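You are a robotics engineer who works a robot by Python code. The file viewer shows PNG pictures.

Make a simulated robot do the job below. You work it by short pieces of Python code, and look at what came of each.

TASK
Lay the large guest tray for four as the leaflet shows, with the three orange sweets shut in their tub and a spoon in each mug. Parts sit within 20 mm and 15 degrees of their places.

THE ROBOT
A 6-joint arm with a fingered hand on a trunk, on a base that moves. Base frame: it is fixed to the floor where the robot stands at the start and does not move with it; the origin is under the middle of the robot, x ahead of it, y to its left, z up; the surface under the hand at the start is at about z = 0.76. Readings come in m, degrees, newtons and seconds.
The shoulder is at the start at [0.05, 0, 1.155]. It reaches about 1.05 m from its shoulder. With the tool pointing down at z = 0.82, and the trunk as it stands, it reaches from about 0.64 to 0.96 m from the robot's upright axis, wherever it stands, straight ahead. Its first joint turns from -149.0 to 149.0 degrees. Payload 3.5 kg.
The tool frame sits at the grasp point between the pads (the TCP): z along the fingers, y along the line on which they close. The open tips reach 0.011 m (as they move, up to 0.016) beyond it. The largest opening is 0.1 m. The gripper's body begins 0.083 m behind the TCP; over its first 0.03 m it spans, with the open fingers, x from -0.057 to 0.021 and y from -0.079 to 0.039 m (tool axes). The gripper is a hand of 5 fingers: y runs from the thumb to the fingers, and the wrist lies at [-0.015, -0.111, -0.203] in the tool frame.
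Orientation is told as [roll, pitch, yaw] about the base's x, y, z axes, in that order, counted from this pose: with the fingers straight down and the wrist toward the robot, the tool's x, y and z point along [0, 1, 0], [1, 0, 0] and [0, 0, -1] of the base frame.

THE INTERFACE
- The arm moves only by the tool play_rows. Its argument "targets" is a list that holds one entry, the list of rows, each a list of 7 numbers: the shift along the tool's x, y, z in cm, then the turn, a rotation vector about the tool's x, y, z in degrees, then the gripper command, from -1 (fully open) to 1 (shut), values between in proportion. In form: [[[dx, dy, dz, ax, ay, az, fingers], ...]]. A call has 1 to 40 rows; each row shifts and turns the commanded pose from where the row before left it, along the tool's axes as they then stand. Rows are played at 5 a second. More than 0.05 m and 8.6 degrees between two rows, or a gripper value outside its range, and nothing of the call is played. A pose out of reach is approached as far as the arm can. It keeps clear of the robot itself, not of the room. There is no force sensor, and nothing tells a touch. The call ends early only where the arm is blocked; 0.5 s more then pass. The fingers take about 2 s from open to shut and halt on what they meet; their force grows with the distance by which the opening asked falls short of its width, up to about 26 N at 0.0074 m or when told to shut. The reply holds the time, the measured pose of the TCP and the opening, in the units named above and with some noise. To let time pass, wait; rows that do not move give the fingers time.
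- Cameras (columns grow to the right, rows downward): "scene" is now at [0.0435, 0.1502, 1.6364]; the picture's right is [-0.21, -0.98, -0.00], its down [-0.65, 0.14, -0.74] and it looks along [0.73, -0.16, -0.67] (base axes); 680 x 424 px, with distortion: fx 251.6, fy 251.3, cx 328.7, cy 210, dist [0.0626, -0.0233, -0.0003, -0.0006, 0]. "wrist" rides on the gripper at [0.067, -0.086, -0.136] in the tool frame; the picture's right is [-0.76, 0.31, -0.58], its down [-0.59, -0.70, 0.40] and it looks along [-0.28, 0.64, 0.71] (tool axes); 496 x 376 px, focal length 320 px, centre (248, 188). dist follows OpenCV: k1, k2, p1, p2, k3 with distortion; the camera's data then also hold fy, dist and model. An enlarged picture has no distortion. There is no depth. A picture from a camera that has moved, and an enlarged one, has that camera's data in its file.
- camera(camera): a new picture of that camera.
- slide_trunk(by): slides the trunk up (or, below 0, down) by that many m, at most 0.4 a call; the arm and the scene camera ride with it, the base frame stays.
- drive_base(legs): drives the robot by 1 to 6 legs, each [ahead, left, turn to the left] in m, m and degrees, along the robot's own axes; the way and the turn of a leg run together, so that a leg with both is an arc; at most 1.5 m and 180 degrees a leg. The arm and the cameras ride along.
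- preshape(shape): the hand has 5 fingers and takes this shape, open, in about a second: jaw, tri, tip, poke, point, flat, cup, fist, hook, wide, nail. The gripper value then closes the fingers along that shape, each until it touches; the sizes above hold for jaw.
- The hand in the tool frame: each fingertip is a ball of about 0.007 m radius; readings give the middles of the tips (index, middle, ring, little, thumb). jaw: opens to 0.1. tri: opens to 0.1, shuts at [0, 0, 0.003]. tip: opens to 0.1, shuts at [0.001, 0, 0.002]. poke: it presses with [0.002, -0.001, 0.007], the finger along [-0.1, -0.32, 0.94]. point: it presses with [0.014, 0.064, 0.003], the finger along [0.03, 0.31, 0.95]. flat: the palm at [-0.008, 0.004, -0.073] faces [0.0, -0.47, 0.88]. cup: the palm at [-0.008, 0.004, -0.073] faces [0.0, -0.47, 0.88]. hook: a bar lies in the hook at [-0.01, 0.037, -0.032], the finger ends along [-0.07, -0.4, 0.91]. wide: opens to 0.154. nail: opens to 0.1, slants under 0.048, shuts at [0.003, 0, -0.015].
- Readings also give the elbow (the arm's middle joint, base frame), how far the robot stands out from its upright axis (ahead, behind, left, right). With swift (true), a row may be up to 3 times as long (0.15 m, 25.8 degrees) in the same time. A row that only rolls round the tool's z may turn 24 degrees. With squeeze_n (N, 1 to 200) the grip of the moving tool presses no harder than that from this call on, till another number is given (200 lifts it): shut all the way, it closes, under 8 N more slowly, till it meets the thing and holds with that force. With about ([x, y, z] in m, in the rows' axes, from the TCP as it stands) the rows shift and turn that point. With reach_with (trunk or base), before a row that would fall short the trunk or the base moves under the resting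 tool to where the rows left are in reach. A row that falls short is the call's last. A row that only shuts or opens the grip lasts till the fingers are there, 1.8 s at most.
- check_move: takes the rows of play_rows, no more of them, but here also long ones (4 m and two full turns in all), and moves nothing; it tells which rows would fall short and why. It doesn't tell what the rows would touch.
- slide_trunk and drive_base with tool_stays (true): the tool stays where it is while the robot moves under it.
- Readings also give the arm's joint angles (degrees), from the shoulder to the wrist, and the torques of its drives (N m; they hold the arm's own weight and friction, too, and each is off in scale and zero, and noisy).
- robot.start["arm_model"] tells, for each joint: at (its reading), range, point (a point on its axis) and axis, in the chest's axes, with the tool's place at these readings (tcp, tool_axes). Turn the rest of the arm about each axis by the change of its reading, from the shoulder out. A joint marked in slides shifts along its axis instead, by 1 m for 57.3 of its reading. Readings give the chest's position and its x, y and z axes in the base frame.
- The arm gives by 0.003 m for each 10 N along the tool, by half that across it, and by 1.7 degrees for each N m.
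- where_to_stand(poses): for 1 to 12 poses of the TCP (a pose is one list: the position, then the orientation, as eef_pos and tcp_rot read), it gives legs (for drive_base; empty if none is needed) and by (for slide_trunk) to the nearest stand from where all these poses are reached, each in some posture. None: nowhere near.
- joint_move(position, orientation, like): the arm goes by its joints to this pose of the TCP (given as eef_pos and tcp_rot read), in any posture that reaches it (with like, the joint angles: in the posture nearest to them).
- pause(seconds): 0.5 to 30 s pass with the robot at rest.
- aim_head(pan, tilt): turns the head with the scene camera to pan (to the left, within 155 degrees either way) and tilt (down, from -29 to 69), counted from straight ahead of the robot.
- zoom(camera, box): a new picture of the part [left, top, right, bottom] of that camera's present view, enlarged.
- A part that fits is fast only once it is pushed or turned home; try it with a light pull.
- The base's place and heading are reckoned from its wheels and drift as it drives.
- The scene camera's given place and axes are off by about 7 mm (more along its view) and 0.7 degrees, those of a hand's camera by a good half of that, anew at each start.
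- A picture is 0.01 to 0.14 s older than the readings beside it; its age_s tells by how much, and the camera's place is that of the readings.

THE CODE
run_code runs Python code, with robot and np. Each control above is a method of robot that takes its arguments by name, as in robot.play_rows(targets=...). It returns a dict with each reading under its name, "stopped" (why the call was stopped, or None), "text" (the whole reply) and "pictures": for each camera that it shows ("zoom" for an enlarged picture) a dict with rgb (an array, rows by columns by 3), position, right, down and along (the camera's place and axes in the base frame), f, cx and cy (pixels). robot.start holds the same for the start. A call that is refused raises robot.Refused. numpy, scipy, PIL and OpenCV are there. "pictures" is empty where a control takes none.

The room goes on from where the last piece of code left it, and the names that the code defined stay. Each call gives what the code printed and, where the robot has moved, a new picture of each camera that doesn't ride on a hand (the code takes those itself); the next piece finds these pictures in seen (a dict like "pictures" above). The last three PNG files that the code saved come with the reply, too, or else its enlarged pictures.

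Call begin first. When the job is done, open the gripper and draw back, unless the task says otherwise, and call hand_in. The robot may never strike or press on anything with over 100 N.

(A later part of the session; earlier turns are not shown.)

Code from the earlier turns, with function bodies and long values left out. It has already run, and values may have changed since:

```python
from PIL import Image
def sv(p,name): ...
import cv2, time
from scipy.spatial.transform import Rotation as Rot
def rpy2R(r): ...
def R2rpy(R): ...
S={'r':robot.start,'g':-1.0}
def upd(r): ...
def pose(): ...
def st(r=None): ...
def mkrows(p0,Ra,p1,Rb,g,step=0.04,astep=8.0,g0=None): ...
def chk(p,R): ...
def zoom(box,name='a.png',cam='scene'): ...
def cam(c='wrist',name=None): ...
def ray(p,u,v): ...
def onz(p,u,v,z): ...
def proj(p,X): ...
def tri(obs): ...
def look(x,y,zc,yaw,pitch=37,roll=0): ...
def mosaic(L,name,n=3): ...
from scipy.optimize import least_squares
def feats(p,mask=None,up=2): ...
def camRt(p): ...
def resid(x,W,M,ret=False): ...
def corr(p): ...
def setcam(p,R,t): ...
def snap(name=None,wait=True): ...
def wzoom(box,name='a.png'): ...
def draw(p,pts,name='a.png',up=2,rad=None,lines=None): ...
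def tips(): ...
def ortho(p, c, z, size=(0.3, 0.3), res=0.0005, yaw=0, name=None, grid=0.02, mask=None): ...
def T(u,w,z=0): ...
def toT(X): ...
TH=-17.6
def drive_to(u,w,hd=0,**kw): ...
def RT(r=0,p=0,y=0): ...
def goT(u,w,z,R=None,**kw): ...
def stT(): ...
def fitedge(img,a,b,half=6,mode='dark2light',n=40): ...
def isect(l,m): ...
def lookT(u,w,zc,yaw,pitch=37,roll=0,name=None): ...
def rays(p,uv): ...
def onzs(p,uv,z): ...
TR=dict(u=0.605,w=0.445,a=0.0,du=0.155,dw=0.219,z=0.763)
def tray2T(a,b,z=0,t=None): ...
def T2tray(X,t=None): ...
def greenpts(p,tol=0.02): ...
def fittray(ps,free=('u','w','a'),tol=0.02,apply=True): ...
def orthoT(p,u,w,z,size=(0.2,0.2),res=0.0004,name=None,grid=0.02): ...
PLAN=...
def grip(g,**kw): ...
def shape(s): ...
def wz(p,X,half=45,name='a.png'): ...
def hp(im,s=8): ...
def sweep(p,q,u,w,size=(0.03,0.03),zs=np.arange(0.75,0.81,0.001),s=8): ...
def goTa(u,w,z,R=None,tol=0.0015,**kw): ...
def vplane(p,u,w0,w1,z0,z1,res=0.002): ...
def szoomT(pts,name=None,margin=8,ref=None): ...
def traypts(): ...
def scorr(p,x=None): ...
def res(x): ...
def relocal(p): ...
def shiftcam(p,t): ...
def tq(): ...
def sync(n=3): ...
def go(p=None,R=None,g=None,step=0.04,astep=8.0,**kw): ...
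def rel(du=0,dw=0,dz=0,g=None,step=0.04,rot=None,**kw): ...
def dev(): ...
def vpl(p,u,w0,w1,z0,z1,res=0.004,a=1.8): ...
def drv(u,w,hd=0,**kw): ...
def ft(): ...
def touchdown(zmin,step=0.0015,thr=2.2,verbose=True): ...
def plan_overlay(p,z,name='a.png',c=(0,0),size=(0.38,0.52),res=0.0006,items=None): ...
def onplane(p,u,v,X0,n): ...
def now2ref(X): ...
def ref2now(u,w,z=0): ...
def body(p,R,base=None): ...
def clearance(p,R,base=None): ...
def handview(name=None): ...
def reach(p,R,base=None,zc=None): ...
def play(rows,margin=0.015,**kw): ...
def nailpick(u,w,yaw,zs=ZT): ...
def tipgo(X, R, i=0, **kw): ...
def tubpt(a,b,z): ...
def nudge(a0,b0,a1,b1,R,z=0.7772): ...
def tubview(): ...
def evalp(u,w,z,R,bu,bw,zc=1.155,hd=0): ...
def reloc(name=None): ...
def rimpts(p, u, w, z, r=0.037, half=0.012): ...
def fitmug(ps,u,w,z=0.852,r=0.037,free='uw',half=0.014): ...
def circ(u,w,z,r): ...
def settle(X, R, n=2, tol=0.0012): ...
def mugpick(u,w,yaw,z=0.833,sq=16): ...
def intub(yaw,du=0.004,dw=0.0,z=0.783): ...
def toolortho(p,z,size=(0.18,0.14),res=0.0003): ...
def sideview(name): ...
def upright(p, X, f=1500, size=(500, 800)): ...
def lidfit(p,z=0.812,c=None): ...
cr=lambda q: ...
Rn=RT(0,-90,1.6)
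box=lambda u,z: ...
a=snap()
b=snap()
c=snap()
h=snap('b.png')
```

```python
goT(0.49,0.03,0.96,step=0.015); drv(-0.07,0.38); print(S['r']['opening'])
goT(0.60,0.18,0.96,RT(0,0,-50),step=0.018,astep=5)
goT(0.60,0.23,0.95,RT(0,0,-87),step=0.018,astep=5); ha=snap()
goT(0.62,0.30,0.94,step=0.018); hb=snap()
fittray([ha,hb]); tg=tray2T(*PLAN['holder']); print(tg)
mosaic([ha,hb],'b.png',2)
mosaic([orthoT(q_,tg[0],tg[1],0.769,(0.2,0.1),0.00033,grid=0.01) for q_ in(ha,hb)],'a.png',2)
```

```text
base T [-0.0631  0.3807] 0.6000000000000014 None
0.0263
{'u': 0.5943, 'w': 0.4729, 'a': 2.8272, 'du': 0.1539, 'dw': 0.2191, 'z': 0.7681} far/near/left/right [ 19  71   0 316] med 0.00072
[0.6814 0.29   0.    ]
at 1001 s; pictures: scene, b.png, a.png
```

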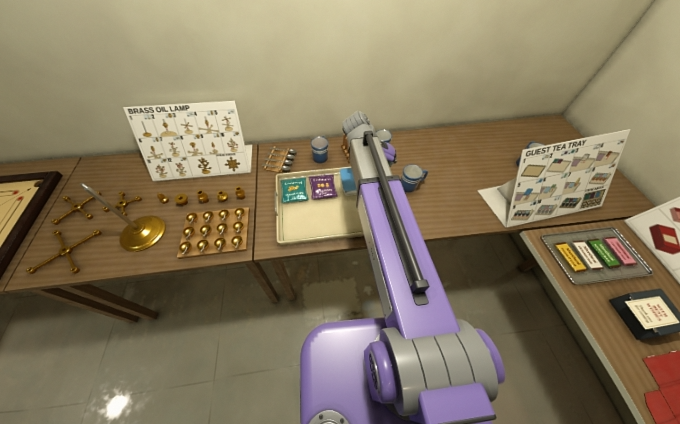

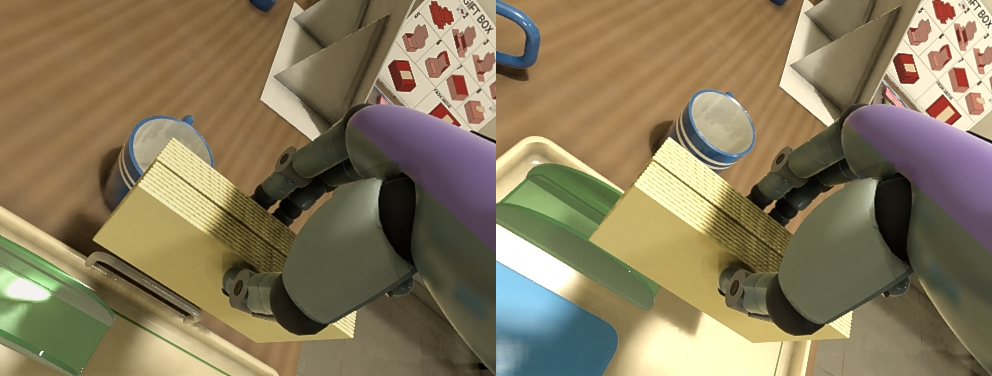

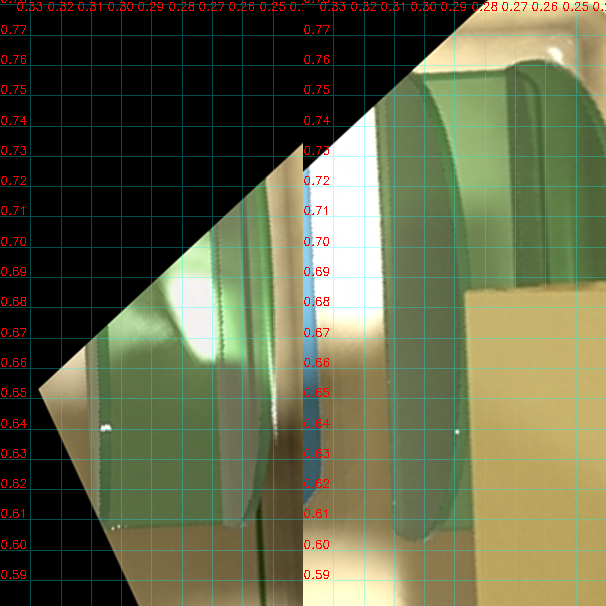

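```python
R=RT(0,0,-86.7); goT(0.685,0.290,0.94,R,step=0.012); settle(T(0.685,0.290,0.926),R,n=3,tol=0.0008); print(dev())
h=snap('b.png'); hz=wzoom([40,200,200,321],'c.png')
mosaic([orthoT(h,0.70,0.29,z,(0.2,0.1),0.00033,grid=0.01) for z in(0.767,0.838,0.8475)],'a.png',3)
```

```text
[ 0.4  0.6 -3. ]
at 1010 s; pictures: scene, b.png, c.png, a.png
```

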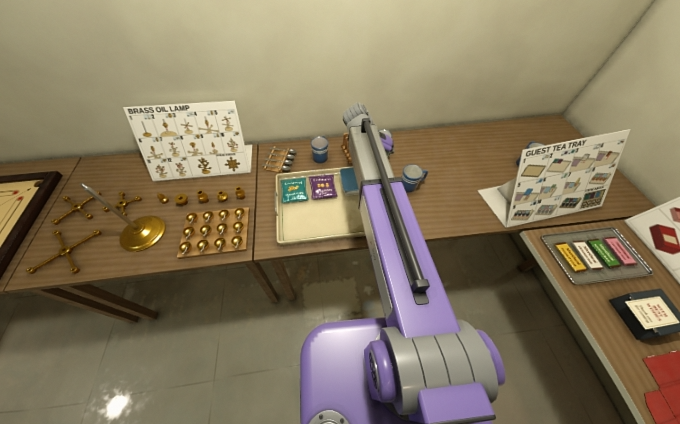

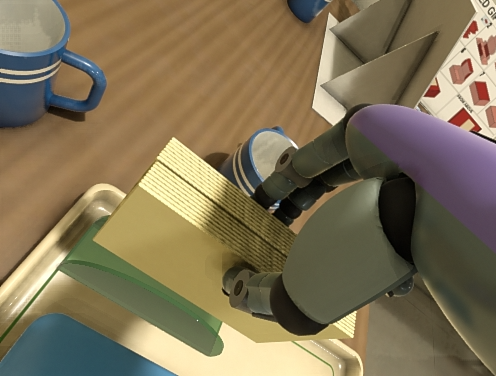

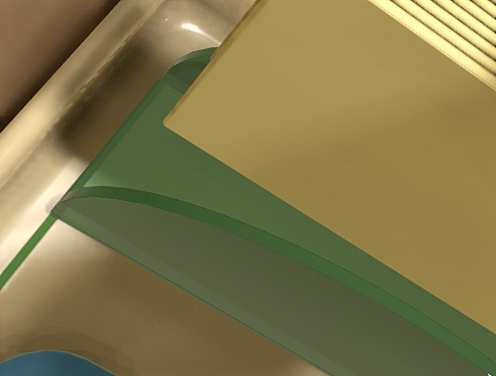

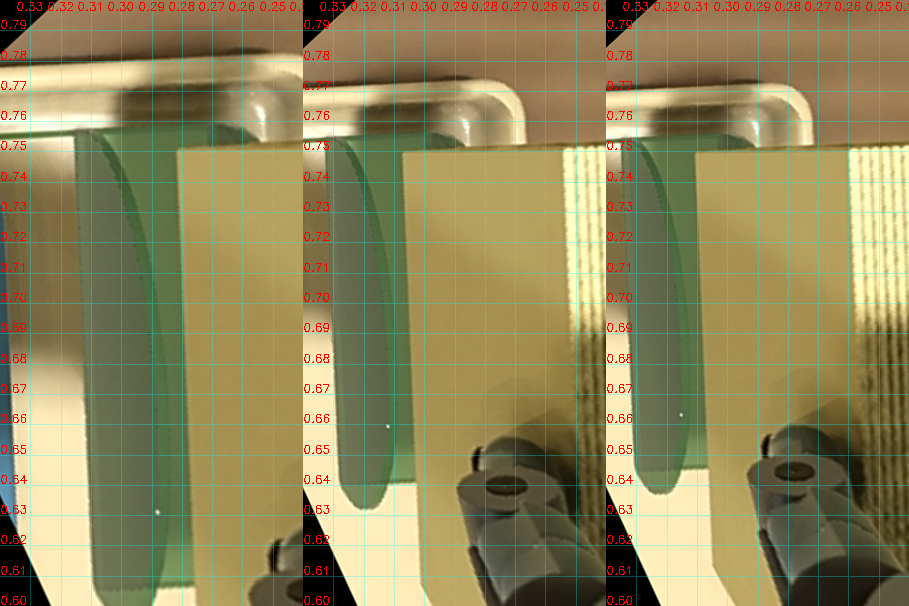

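```python
hit=touchdown(0.858,step=0.006,thr=1.8,verbose=False); print(hit,S['c'][0][2],dev())
if not hit:
    touchdown(0.844,thr=1.6); rel(dz=0.0012)
    a=snap()
    play([[0,0,0,0,0.001,0,float(g)] for g in np.linspace(0.45,0.05,8)]); upd(robot.pause(seconds=0.5)); print(S['r']['opening'])
    rel(dz=0.05,step=0.008); b=snap(); grip(0,squeeze_n=200); rel(dz=0.06)
    h=lookT(0.66,0.29,1.13,-20,33); mosaic([a,b,h],'b.png'); plan_overlay(h,0.858,'a.png',c=(0.07,-0.15),size=(0.24,0.24),res=0.0004)
```

```text
False 0.86 [-0.4  0.8 -1.4]
z 0.8585 dev [ 0.1  1.3 -2. ] dT2 -0.3 dT6 -0.05
z 0.857 dev [-0.8  0.7 -0.8] dT2 0.2 dT6 0.12
z 0.8555 dev [-0.4  1.8 -2.2] dT2 -0.4 dT6 -0.04
z 0.854 dev [-1.   1.2 -1.5] dT2 0.3 dT6 -0.07
z 0.8525 dev [-1.1  1.3 -1.8] dT2 -0.5 dT6 0.03
z 0.851 dev [-0.1  1.2 -0.4] dT2 1.2 dT6 0.0
z 0.8495 dev [-0.3  1.6  0.8] dT2 3.1 dT6 0.04
0.0475
at 1033 s; pictures: scene, b.png, a.png
```

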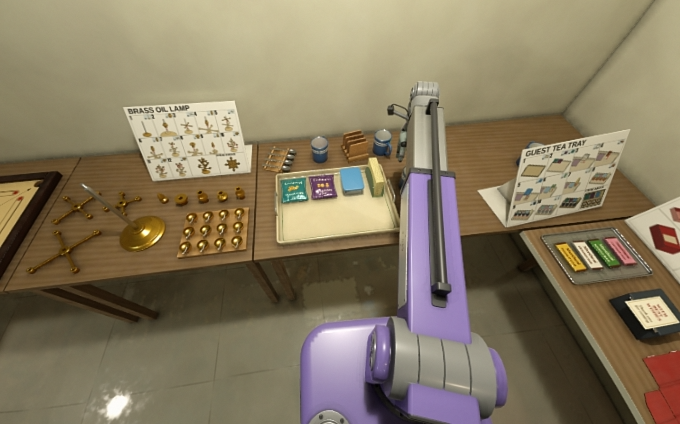

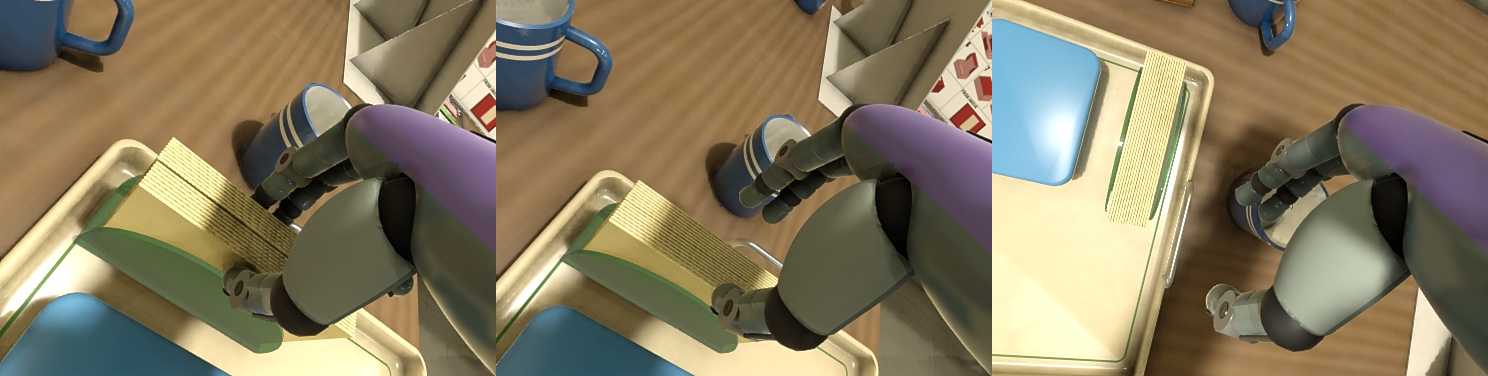

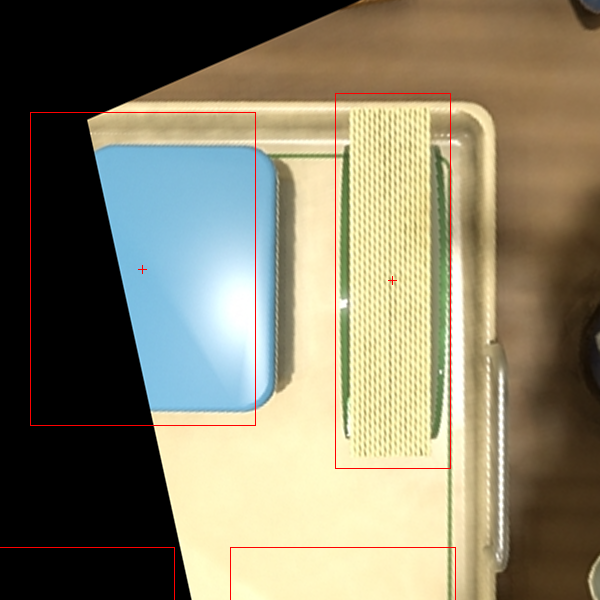

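```python
goT(0.62,0.32,1.02,RT(0,20,0)); drv(0.02,0.42)
goT(0.66,0.05,1.02,RT(0,20,-20)); q=reloc()
Q1=lookT(0.80,0.33,1.13,0,25)
goT(0.80,0.31,0.93,RT(0,0,13)); Q2=snap()
goT(0.83,0.40,0.97,RT(0,0,-50)); Q3=snap()
mosaic([Q1,Q2,Q3],'b.png')
Q3z=wz(Q3,T(0.89,0.33,0.82),90,'c.png')
mosaic([orthoT(q_,0.89,0.33,0.853,(0.2,0.2),0.0004,grid=0.01) for q_ in (Q1,Q2,Q3)],'a.png')
```

```text
base T [0.0139 0.4142] 0.40000000000000213 None
{'u': 0.5944, 'w': 0.4734, 'a': 2.9938, 'du': 0.1539, 'dw': 0.2191, 'z': 0.7681} far/near/left/right [ 111 1566  511  432] med 0.0008
at 1047 s; pictures: scene, b.png, c.png, a.png
```

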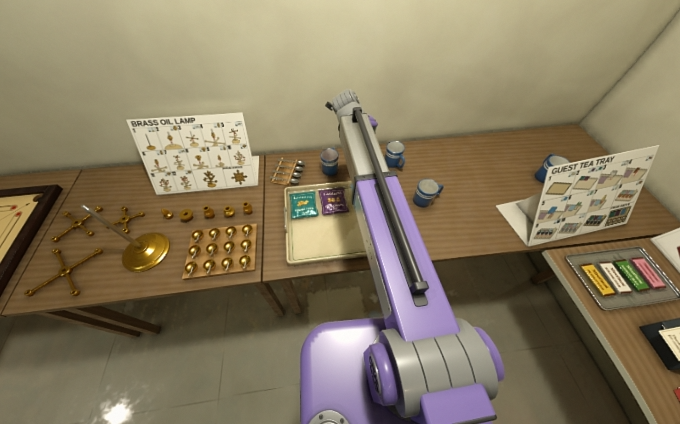

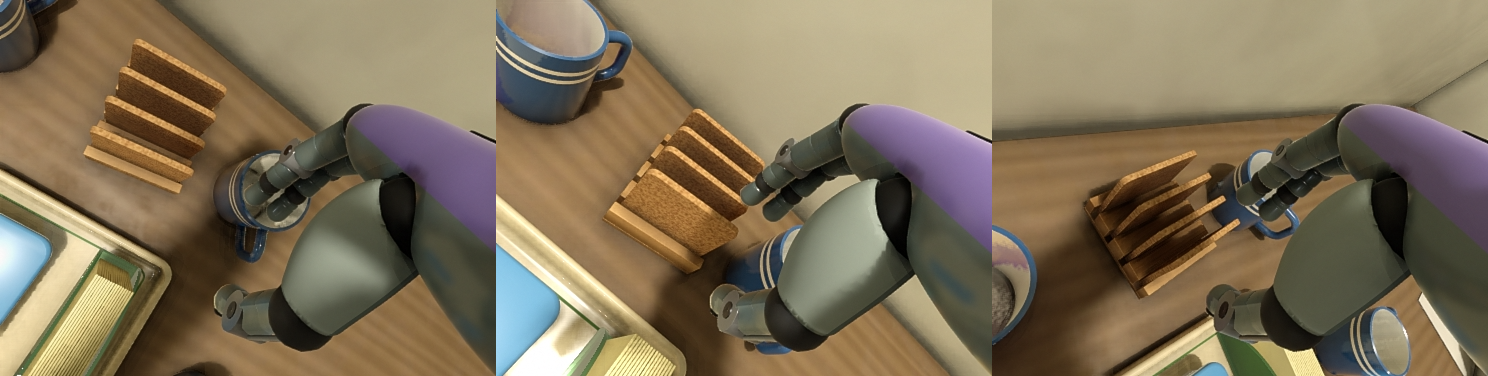

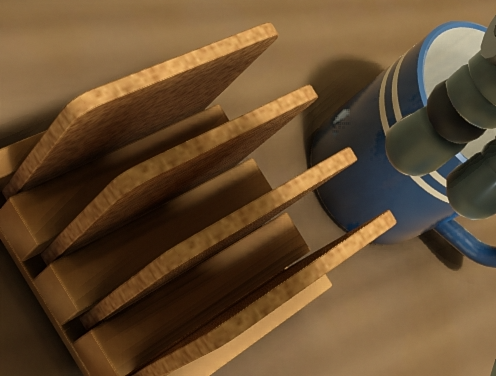

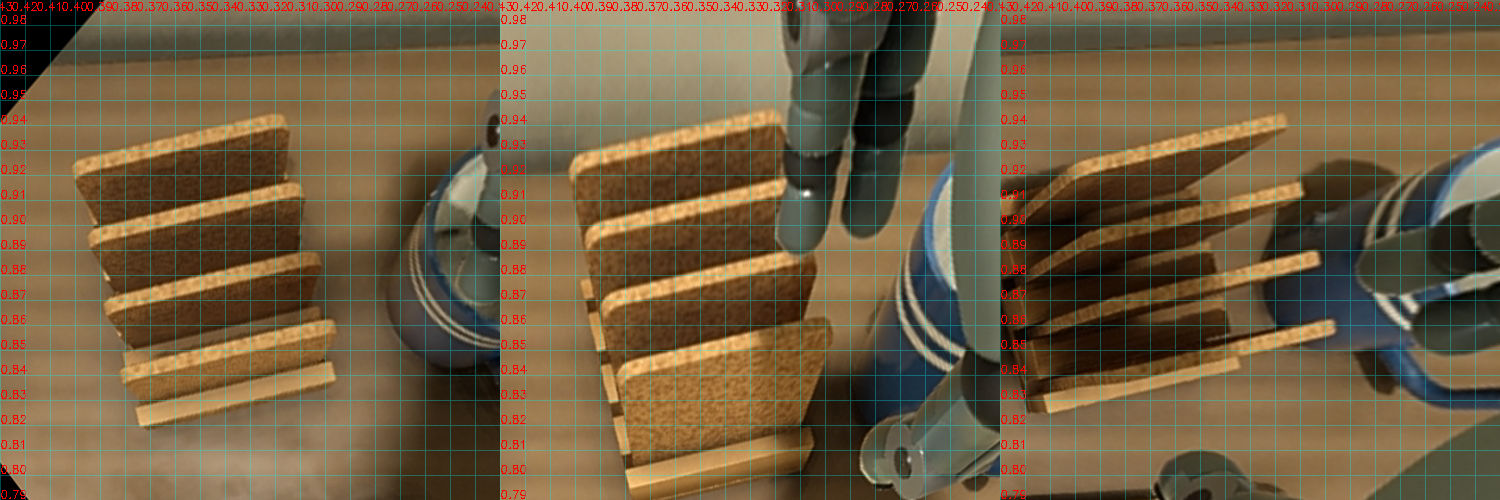

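```python
CO=[(0.850,0.339),(0.8775,0.345),(0.9055,0.351),(0.933,0.358)]
goT(0.83,0.34,0.95,RT(0,0,13)); shape('tip'); grip(0.68); print(S['r']['opening'],ft())
def coasterhover(k):
    R=RT(0,0,13); u,w_=CO[k]
    goT(u,w_,0.90,R,step=0.02); settle(T(u,w_,0.876),R); h=snap()
    im=orthoT(h,u,w_,0.8535,(0.1,0.14),0.00025,grid=0.01); nh,nw=im.shape[:2]
    for t in toT(tips()[[0,4]]): cv2.circle(im,(int(nw/2-(t[1]-w_)/0.00025),int(nh/2-(t[0]-u)/0.00025)),28,(255,0,0),1)
    Image.fromarray(im).save('a.png'); print(dev())
coasterhover(0)
```

```text
0.0172 [[0, 16, 3], [-8, -12, -33], [-24, -17, -41], [-32, -17, -49], [0, -16, 2]]
[ 1.5 -0.1  0.2]
at 1058 s; pictures: scene, a.png
```

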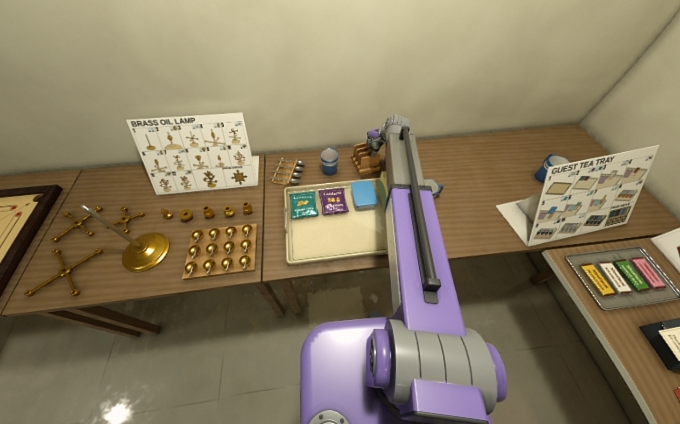

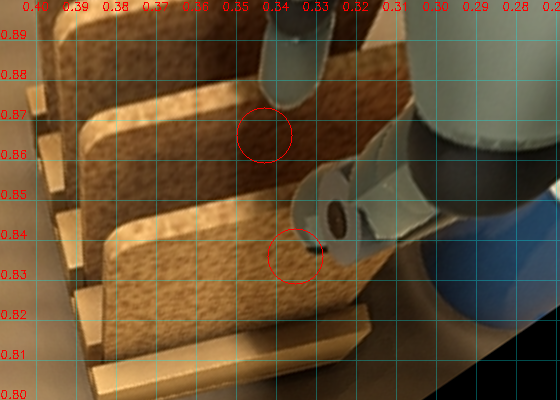

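```python
def coasterpick(du=0.0,dw=0.0):
    rel(du=du,dw=dw); p=toT(S['c'][0]); goT(p[0],p[1],0.862,step=0.005)
    hit=touchdown(0.8435,step=0.003,thr=1.8,verbose=False); print('hit',hit,dev())
    if hit: rel(dz=0.02); return
    grip(1,squeeze_n=12); a=snap(); print(S['r']['opening'],ft())
    rel(dz=0.012,step=0.003); print(tq()[1]); rel(dz=0.028,step=0.005); b=snap(); print(S['r']['opening'],ft(),tq()[1])
    mosaic([a,b],'a.png',2)
coasterpick(-0.0015)
```

```text
hit False [ 1.5 -0.   0.7]
0.0176 [[0, 15, 3], [-9, -11, -33], [-24, -16, -43], [-33, -17, -52], [1, -6, 2]]
16.56
0.0163 [[1, 13, 2], [-9, -15, -47], [-22, -19, -54], [-32, -17, -63], [1, -3, 1]] 16.68
at 1068 s; pictures: scene, a.png
```

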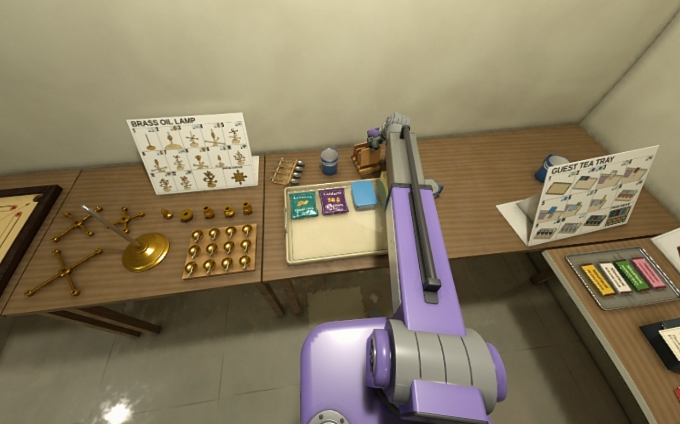

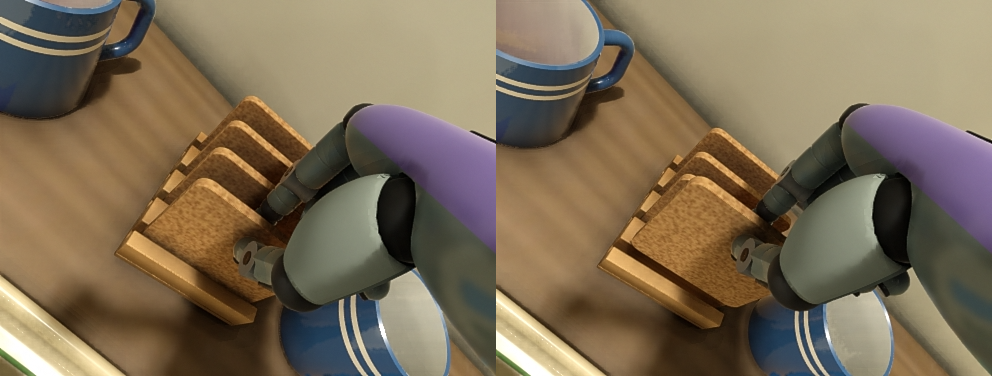

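```python
goT(0.835,0.338,0.97,step=0.015); goT(0.70,0.42,0.97,RT(0,0,-40),step=0.02,astep=6)
goT(0.60,0.52,0.95,RT(0,0,-87),step=0.02,astep=6); goT(0.53,0.62,0.90,RT(0,20,-87),step=0.02,astep=5)
h=snap('b.png'); hz=wzoom([110,160,300,304],'a.png'); print(ft())
p=toT(pose()[0]); zt=scorr(szoomT([p+[a_,b_,z] for a_ in(-.06,.06) for b_ in(-.09,.09) for z in(-.1,.05)],'c.png',margin=2))
```

```text
[[2, 12, 3], [-8, -16, -49], [-22, -19, -54], [-32, -17, -63], [2, -4, 1]]
at 1077 s; pictures: scene, b.png, a.png, c.png
```

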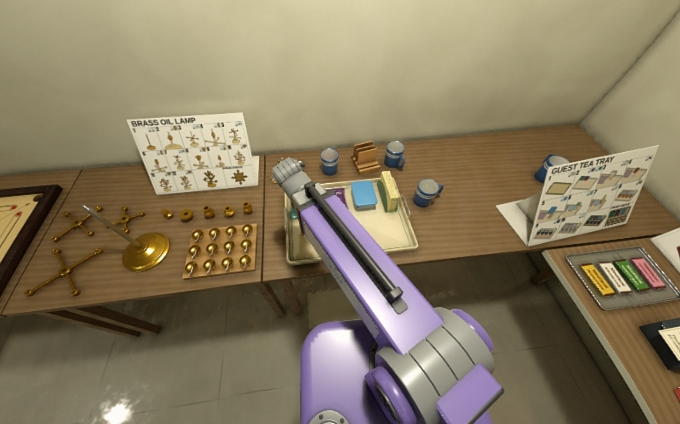

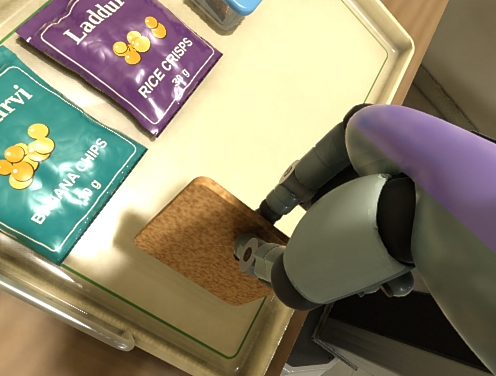

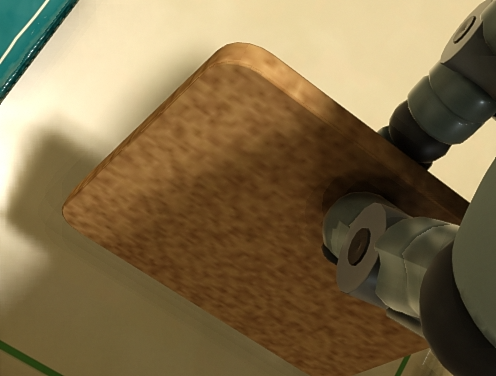

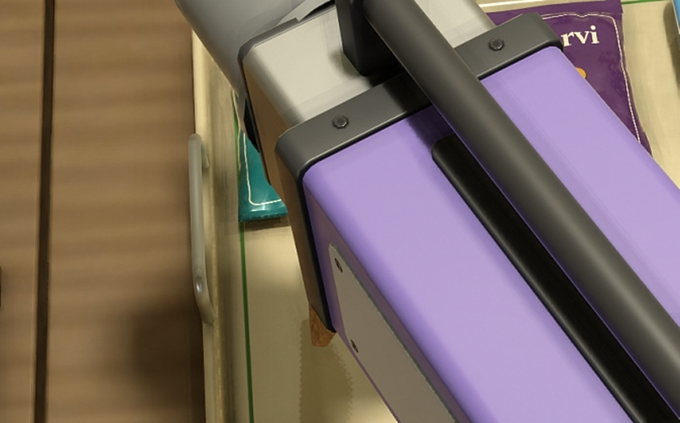

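```python
def fitcoaster(obs,tipc,verbose=True):
    # obs: list of (picture,u,v,edge) on the thumb-side face; edges: t(op) b(ottom) l(+x) r(-x)
    def model(x):
        return np.array([x[0],x[1],x[2]]),Rot.from_rotvec(x[3:6]).as_matrix(),x[6]
    def res(x):
        c,Rm,s_=model(x);o=[]
        for p,u,v,e in obs:
            O,d=ray(p,u,v);O=p['tR'].T@(O-p['tp']);d=p['tR'].T@d
            O=Rm.T@(O-c);d=Rm.T@d;X=O-d*O[1]/d[1]
            o.append({'t':X[2]+s_/2,'b':X[2]-s_/2,'l':X[0]-s_/2,'r':X[0]+s_/2}[e]/0.0007)
        o.append(((Rm.T@(tipc-c))[1]+0.0055)/0.001);o.append((s_-0.089)/0.001);o+=list(x[3:6]/0.2)
        return np.array(o)
    s=least_squares(res,[0,0,0.036,0,0,0,0.089]);c,Rm,s_=model(s.x)
    if verbose: print('centre',c,'rot',np.degrees(s.x[3:6]),'size',s_,'res',np.round(s.fun,1))
    return c,Rm
obs=[(hz,262,72,'t'),(hz,340,128,'t'),(hz,440,200,'t'),(hz,82,195,'l'),(hz,190,87,'l'),(hz,80,230,'b'),(hz,290,367,'b'),(hz,360,370,'r'),(hz,410,354,'r')]
cc_,Rm=fitcoaster(obs,np.array(S['r']['fingertips'][4]))
Rc=h['tR']@Rm; Cc=h['tp']+h['tR']@cc_
draw(hz,None,'a.png',2,lines=[[Cc+Rc@np.array([a_,0,b_])*0.0445 for a_,b_ in[(1,1),(1,-1),(-1,-1),(-1,1),(1,1)]]]);
```

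```text
centre [-0.0001 -0.0011  0.0329] rot [5.4691 0.379  0.3858] size 0.08790665000973623 res [ 1.   0.  -1.3 -1.3  0.2 -0.7  1.   1.2 -0.2 -0.8 -1.1  0.5  0.   0. ]
at 1077 s; pictures: a.png
```

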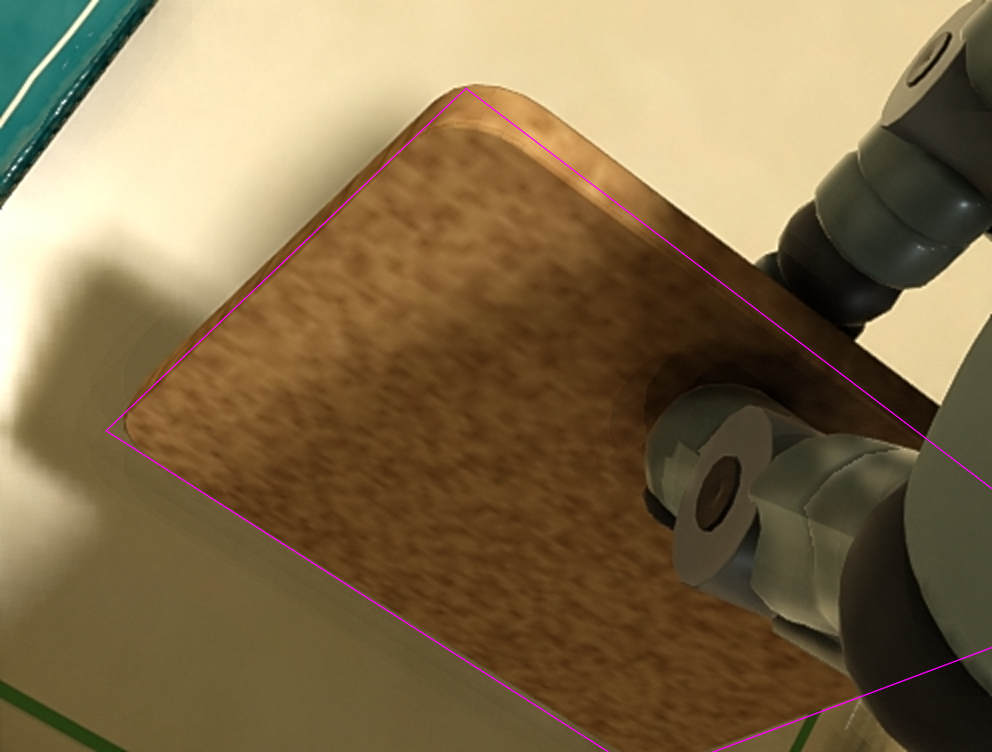

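```python
ZTR=0.766
def coasterplace(key,side,e,th_=64,off=(0,0)):
    # side=-1: hand to the right of the coaster, +1: to the left
    R=RT(0,th_,90*side+TR['a']); a_,b_=PLAN[key]
    L=tray2T(a_+off[0],b_+off[1]-side*0.0445,ZTR); X=T(*L)-R@e
    go(X+[0,0,0.05],R,step=0.018,astep=5); settle(X+[0,0,0.02],R,n=1); go(X+[0,0,0.0],step=0.004); print(dev(),tq()[1],ft())
    a=snap(); rel(dz=-0.002); print(tq()[1])
    play([[0,0,0,0,0.001,0,float(g)] for g in (0.85,0.8,0.75,0.7,0.65,0.6,0.55)]); b=snap(); print(S['r']['opening'],ft(),tq()[1])
    d=toT(R[:,1]);d[2]=0;d/=np.linalg.norm(d)
    rel(du=d[0]*0.035,dw=d[1]*0.035,dz=0.002,step=0.04); c=snap()
    rel(dz=0.06,step=0.02); mosaic([a,b,c],'a.png'); h=snap(); plan_overlay(h,ZTR+0.007,'b.png',c=PLAN[key],size=(0.18,0.22),res=0.0004)
coasterplace('c1',-1,np.array([0,0.0007,0.0778]))
```

```text
Traceback (most recent call last):
  File "code124", line 12, in <module>
    coasterplace('c1',-1,np.array([0,0.0007,0.0778]))
    ~~~~~~~~~~~~^^^^^^^^^^^^^^^^^^^^^^^^^^^^^^^^^^^^^
  File "code124", line 6, in coasterplace
    go(X+[0,0,0.05],R,step=0.018,astep=5); settle(X+[0,0,0.02],R,n=1); go(X+[0,0,0.0],step=0.004); print(dev(),tq()[1],ft())
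    ~~^^^^^^^^^^^^^^^^^^^^^^^^^^^^^^^^^^^
  File "code33", line 28, in go
    return play(mkrows(p0,Ra,p,R,S['g'] if g is None else g,step,astep),**kw)
  File "code56", line 14, in play
    if L<min(0.487,L0-0.001) or L>max(0.812,L0+0.001) or a>114.5: raise RuntimeError('reach %s %s at %s'%(L,a,toT(p)))
                                                                  ^^^^^^^^^^^^^^^^^^^^^^^^^^^^^^^^^^^^^^^^^^^^^^^^^^^^
RuntimeError: reach 0.484 86.0 at [0.5244 0.6178 0.8836]
at 1077 s; pictures: none, as the robot has not moved
```

```python
rel(dz=0.0); upd(robot.slide_trunk(by=0.055,tool_stays=True)); drv(-0.006,0.414,hd=0.4,tool_stays=True); stT(); print(S['r']['chest position'],S['r']['opening'])
h=snap(); fittray([h])
coasterplace('c1',-1,np.array([0,0.0007,0.0778]))
```

```text
base T [-0.0004  0.4134] 0.6000000000000014 None
T [0.5325 0.6215 0.9008] rpy [ -0.3  20.3 -87.2] open 0.0155 J [-26.3, 81.2, 0.0, 2.9, -15.2, -88.5, 115.3] stop None t 1081.4
[0.1245, 0.3979, 1.2124] 0.0155
{'u': 0.593, 'w': 0.4739, 'a': 3.3234, 'du': 0.1539, 'dw': 0.2191, 'z': 0.7681} far/near/left/right [ 82 102 105   0] med 0.00075
[-0.7 -1.  -0.7] 9.85 [[1, 12, 2], [-8, -16, -49], [-22, -19, -54], [-32, -17, -63], [2, -4, 1]]
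9.68
0.0218 [[1, 17, 3], [-8, -15, -45], [-23, -19, -52], [-33, -17, -60], [1, -9, 2]] 10.47
Traceback (most recent call last):
  File "code124", line 11, in coasterplace
    rel(dz=0.06,step=0.02); mosaic([a,b,c],'a.png'); h=snap(); plan_overlay(h,ZTR+0.007,'b.png',c=PLAN[key],size=(0.18,0.22),res=0.0004)
    ~~~^^^^^^^^^^^^^^^^^^^
  File "code33", line 31, in rel
    return go(p0+T(du,dw,dz),Rb,g,step,**kw)
  File "code33", line 28, in go
    return play(mkrows(p0,Ra,p,R,S['g'] if g is None else g,step,astep),**kw)
  File "code56", line 14, in play
    if L<min(0.487,L0-0.001) or L>max(0.812,L0+0.001) or a>114.5: raise RuntimeError('reach %s %s at %s'%(L,a,toT(p)))
                                                                  ^^^^^^^^^^^^^^^^^^^^^^^^^^^^^^^^^^^^^^^^^^^^^^^^^^^^
RuntimeError: reach 0.486 72.4 at [0.5131 0.5783 0.8607]
at 1093 s; pictures: scene
```

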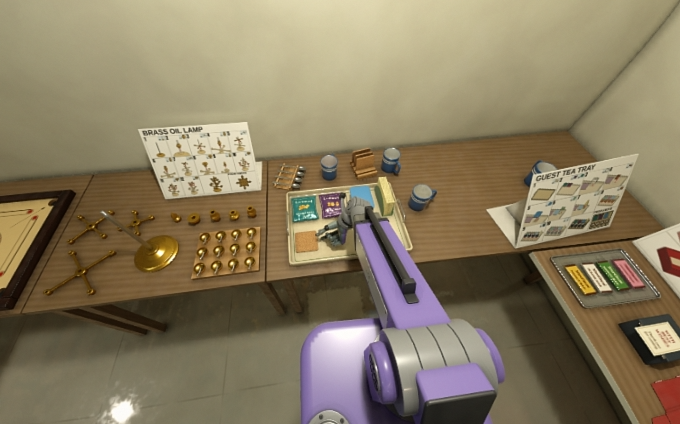

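```python
rel(dz=0.02); rel(dz=0.05,du=0.03,step=0.02); h=snap('a.png'); plan_overlay(h,ZTR+0.007,'b.png',c=PLAN['c1'],size=(0.18,0.22),res=0.0004); stT()
```

```text
T [0.542  0.5772 0.8697] rpy [  0.   63.7 -86.6] open 0.0212 J [-2.6, 72.8, 0.0, 1.7, 27.9, -74.8, 81.7] stop None t 1095.1
at 1095 s; pictures: scene, a.png, b.png
```

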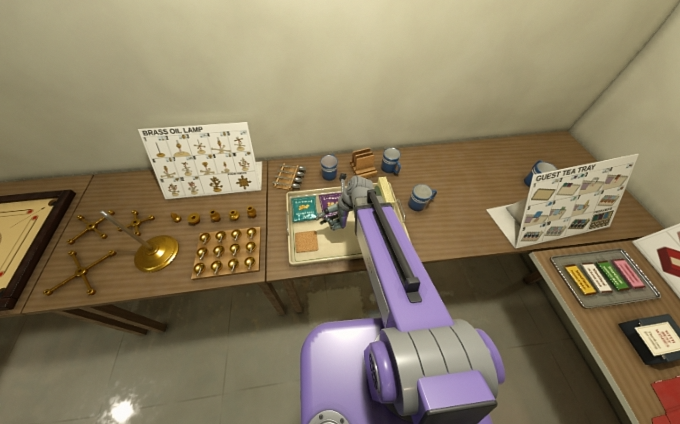

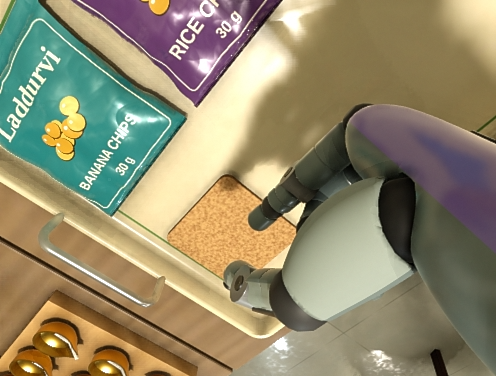

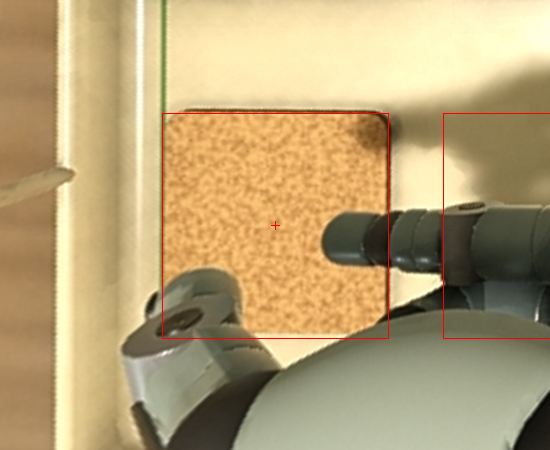

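```python
def coasterplace(key,side,e,th_=64,off=(0,0)):
    R=RT(0,th_,90*side+TR['a']); a_,b_=PLAN[key]
    L=tray2T(a_+off[0],b_+off[1]-side*0.0445,ZTR); X=T(*L)-R@e
    go(X+T(0.02,0,0.05),R,step=0.018,astep=5); settle(X+[0,0,0.02],R,n=1); go(X+[0,0,0.0],step=0.004); print(dev(),tq()[1],ft())
    a=snap(); rel(dz=-0.002); print(tq()[1])
    play([[0,0,0,0,0.001,0,float(g)] for g in (0.85,0.8,0.75,0.7,0.65,0.6,0.55)]); b=snap(); print(S['r']['opening'],ft(),tq()[1])
    d=toT(R[:,1]);d[2]=0;d/=np.linalg.norm(d)
    rel(du=d[0]*0.035,dw=d[1]*0.035,dz=0.002,step=0.04); c=snap()
    rel(dz=0.02); rel(dz=0.05,du=0.03,step=0.02); mosaic([a,b,c],'a.png'); h=snap(); plan_overlay(h,ZTR+0.007,'b.png',c=PLAN[key],size=(0.18,0.22),res=0.0004)
def torack(k):
    p=toT(S['c'][0]); goT(0.62,p[1],0.95,step=0.03); goT(0.72,0.42,0.96,RT(0,10,-30 if R2rpy(S['c'][1])[2]-TH<0 else 30)); goT(0.83,0.345,0.93,RT(0,0,13),g=0.69); grip(0.69,squeeze_n=200); print(S['r']['opening'],ft())
    coasterhover(k)
torack(1)
```

```text
0.0151 [[0, 15, 2], [-9, -12, -32], [-24, -17, -41], [-33, -16, -49], [0, -16, 2]]
[ 0.6 -0.9 -0.2]
at 1107 s; pictures: scene, a.png
```

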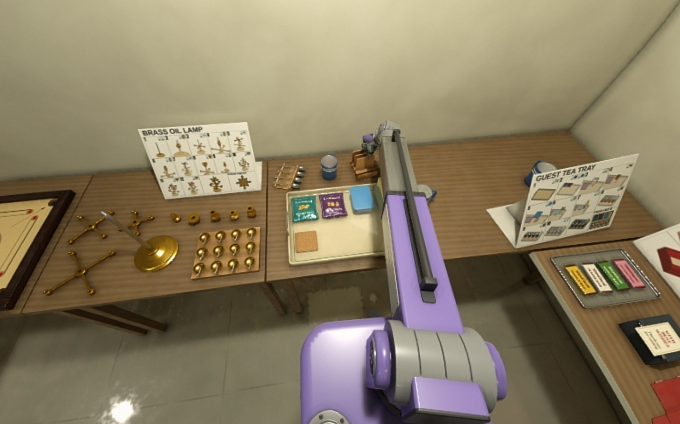

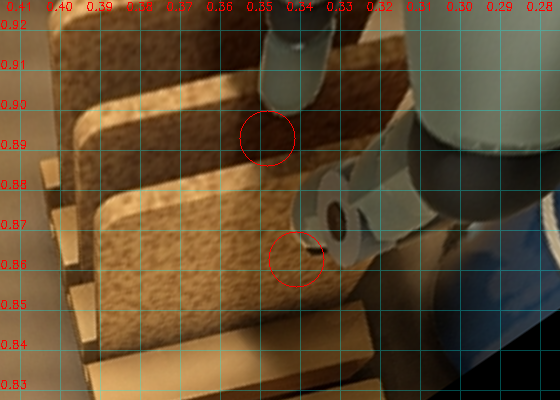

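```python
def coastercarry(w_,side):
    p=toT(S['c'][0]); goT(p[0]-0.02,p[1],0.97,step=0.015); goT(0.70,0.42,0.97,RT(0,0,40*side),step=0.02,astep=6)
    goT(0.62,w_,0.95,RT(0,10,90*side+3),step=0.02,astep=6); goT(0.56,w_,0.90,RT(0,40,90*side+3),step=0.02,astep=5)
    h=snap(); hz=wzoom([110,160,300,304],None or 'c.png'); print(ft())
    Rc=h['tR']@Rm; Cc=h['tp']+h['tR']@cc_
    draw(hz,None,'c.png',2,lines=[[Cc+Rc@np.array([a_,0,b_])*0.0445 for a_,b_ in[(1,1),(1,-1),(-1,-1),(-1,1),(1,1)]]]); return hz
coasterpick(0.002,0.002)
if S['c'][0][2]>0.88 and S['g']==1: hz=coastercarry(0.50,-1)
```

```text
hit False [ 1.7  0.8 -0.1]
0.0071 [[2, 9, 2], [-10, -14, -38], [-23, -19, -48], [-31, -18, -58], [1, -7, 2]]
18.76
0.0 [[2, 8, 3], [-8, -16, -49], [-23, -19, -55], [-32, -17, -63], [0, -7, 3]] 17.46
[[2, 9, 2], [-8, -16, -49], [-23, -19, -55], [-32, -17, -63], [1, -8, 3]]
at 1126 s; pictures: scene, a.png, c.png
```

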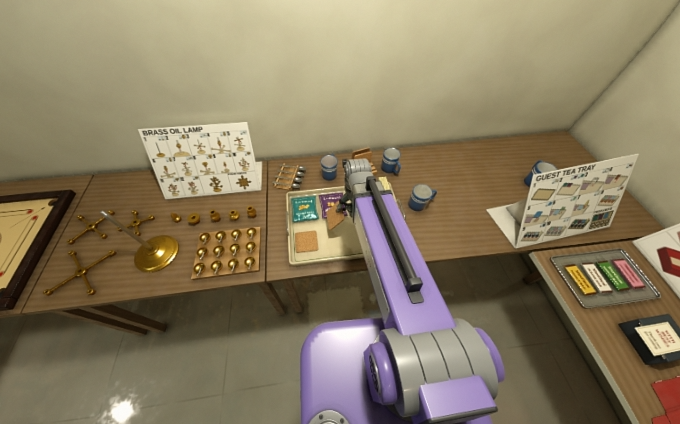

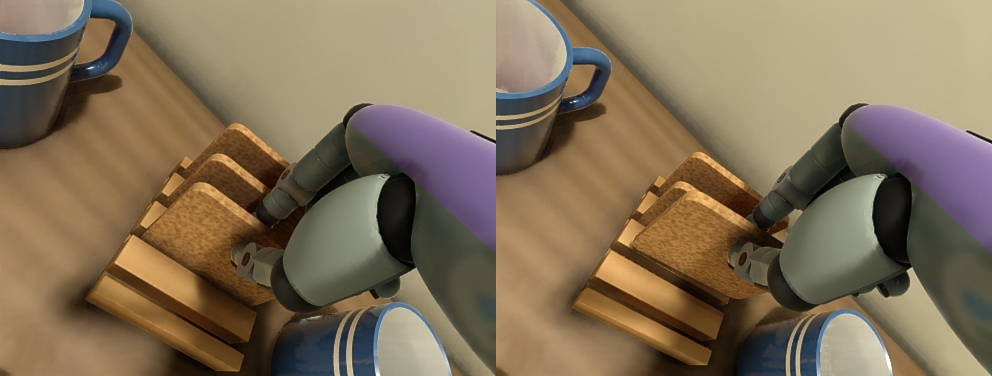

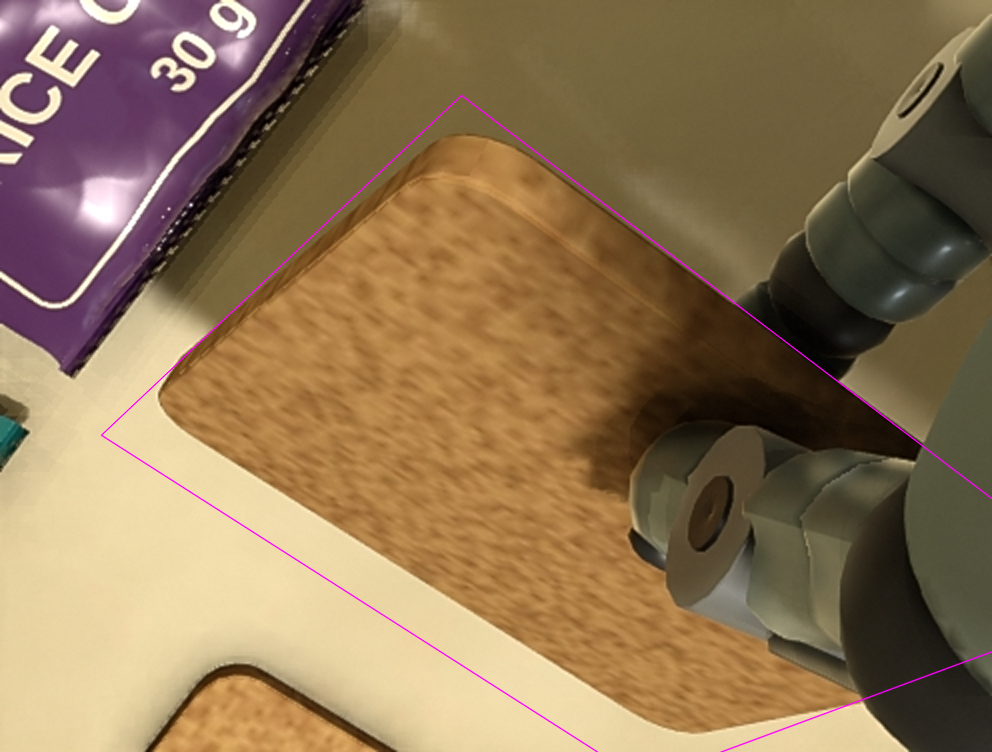

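```python
def edgeoff(pts):
    c,Rm_=fitcoaster([(hz,u/2,v/2,e) for u,v,e in pts],np.array(S['r']['fingertips'][4]))
    e=c+Rm_@np.array([0,0.006,0.0445]); print('e',e); return e
e=edgeoff([(500,192,'t'),(660,310,'t'),(200,362,'l'),(390,197,'l'),(200,438,'b'),(630,712,'b'),(740,726,'r'),(850,704,'r')])
coasterplace('c2',-1,e,th_=66)
```

```text
centre [-0.0021 -0.0003  0.0332] rot [-2.6567 -0.4005  0.1275] size 0.08861491517506799 res [-0.2  0.1 -0.4  0.1 -0.1  0.1  0.1  0.2 -0.4 -0.4 -0.2 -0.   0. ]
e [-0.0024  0.0078  0.0774]
[-2.4  1.3 -0.4] 9.77 [[2, 9, 2], [-9, -15, -49], [-23, -19, -55], [-32, -17, -63], [0, -7, 3]]
10.0
0.0233 [[1, 14, 2], [-9, -13, -37], [-22, -19, -49], [-32, -18, -58], [2, -7, 0]] 9.94
at 1141 s; pictures: scene, a.png, b.png
```

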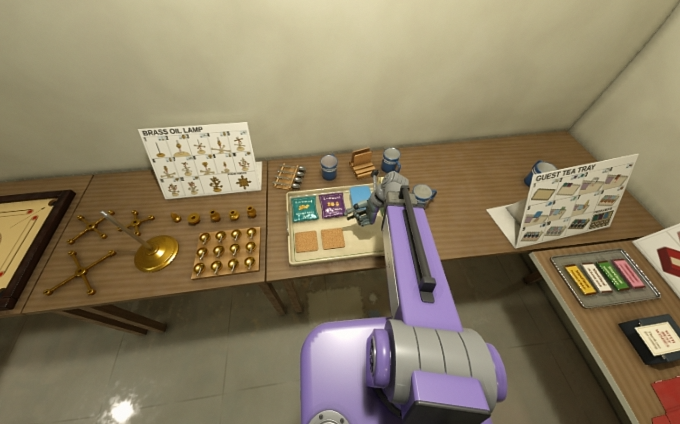

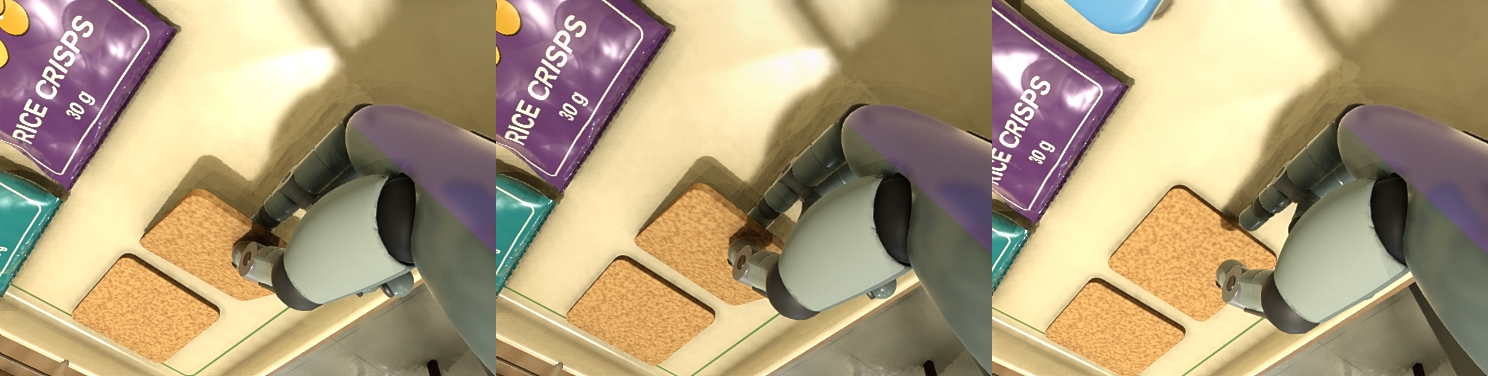

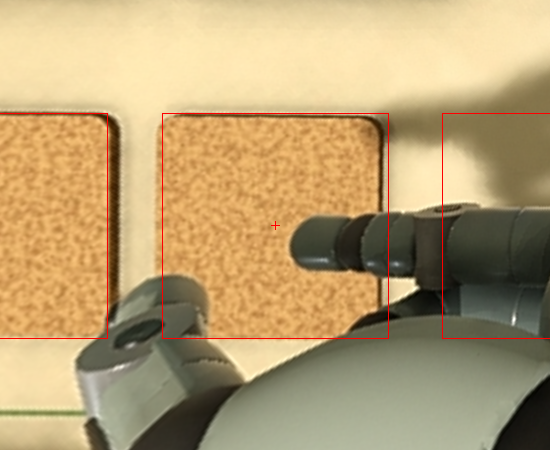

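```python
CO[2]=(0.9065,0.353); torack(2)
```

```text
0.0155 [[1, 15, 3], [-10, -12, -32], [-24, -16, -41], [-33, -16, -49], [1, -16, 3]]
[ 0.1 -0.6  0.6]
at 1153 s; pictures: scene, a.png
```

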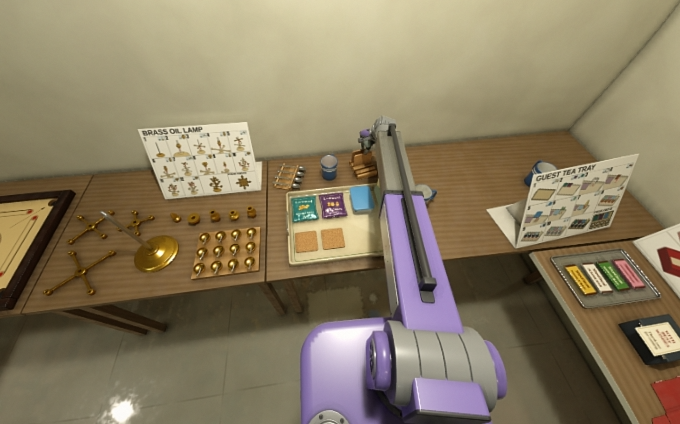

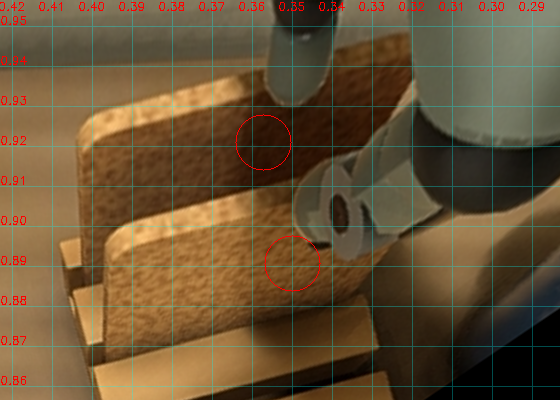

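```python
coasterpick(0.0005,0.0)
if S['c'][0][2]>0.88 and S['g']==1: hz=coastercarry(0.39,-1)
```

```text
hit False [ 0.8 -1.1  2.7]
0.0128 [[1, 12, 3], [-8, -11, -33], [-23, -17, -44], [-34, -17, -52], [2, -4, 2]]
18.72
0.0022 [[1, 13, 3], [-9, -14, -47], [-22, -19, -54], [-33, -17, -62], [0, -4, 2]] 18.24
[[2, 11, 3], [-8, -15, -48], [-22, -19, -54], [-33, -17, -62], [4, -3, 2]]
at 1172 s; pictures: scene, a.png, c.png
```

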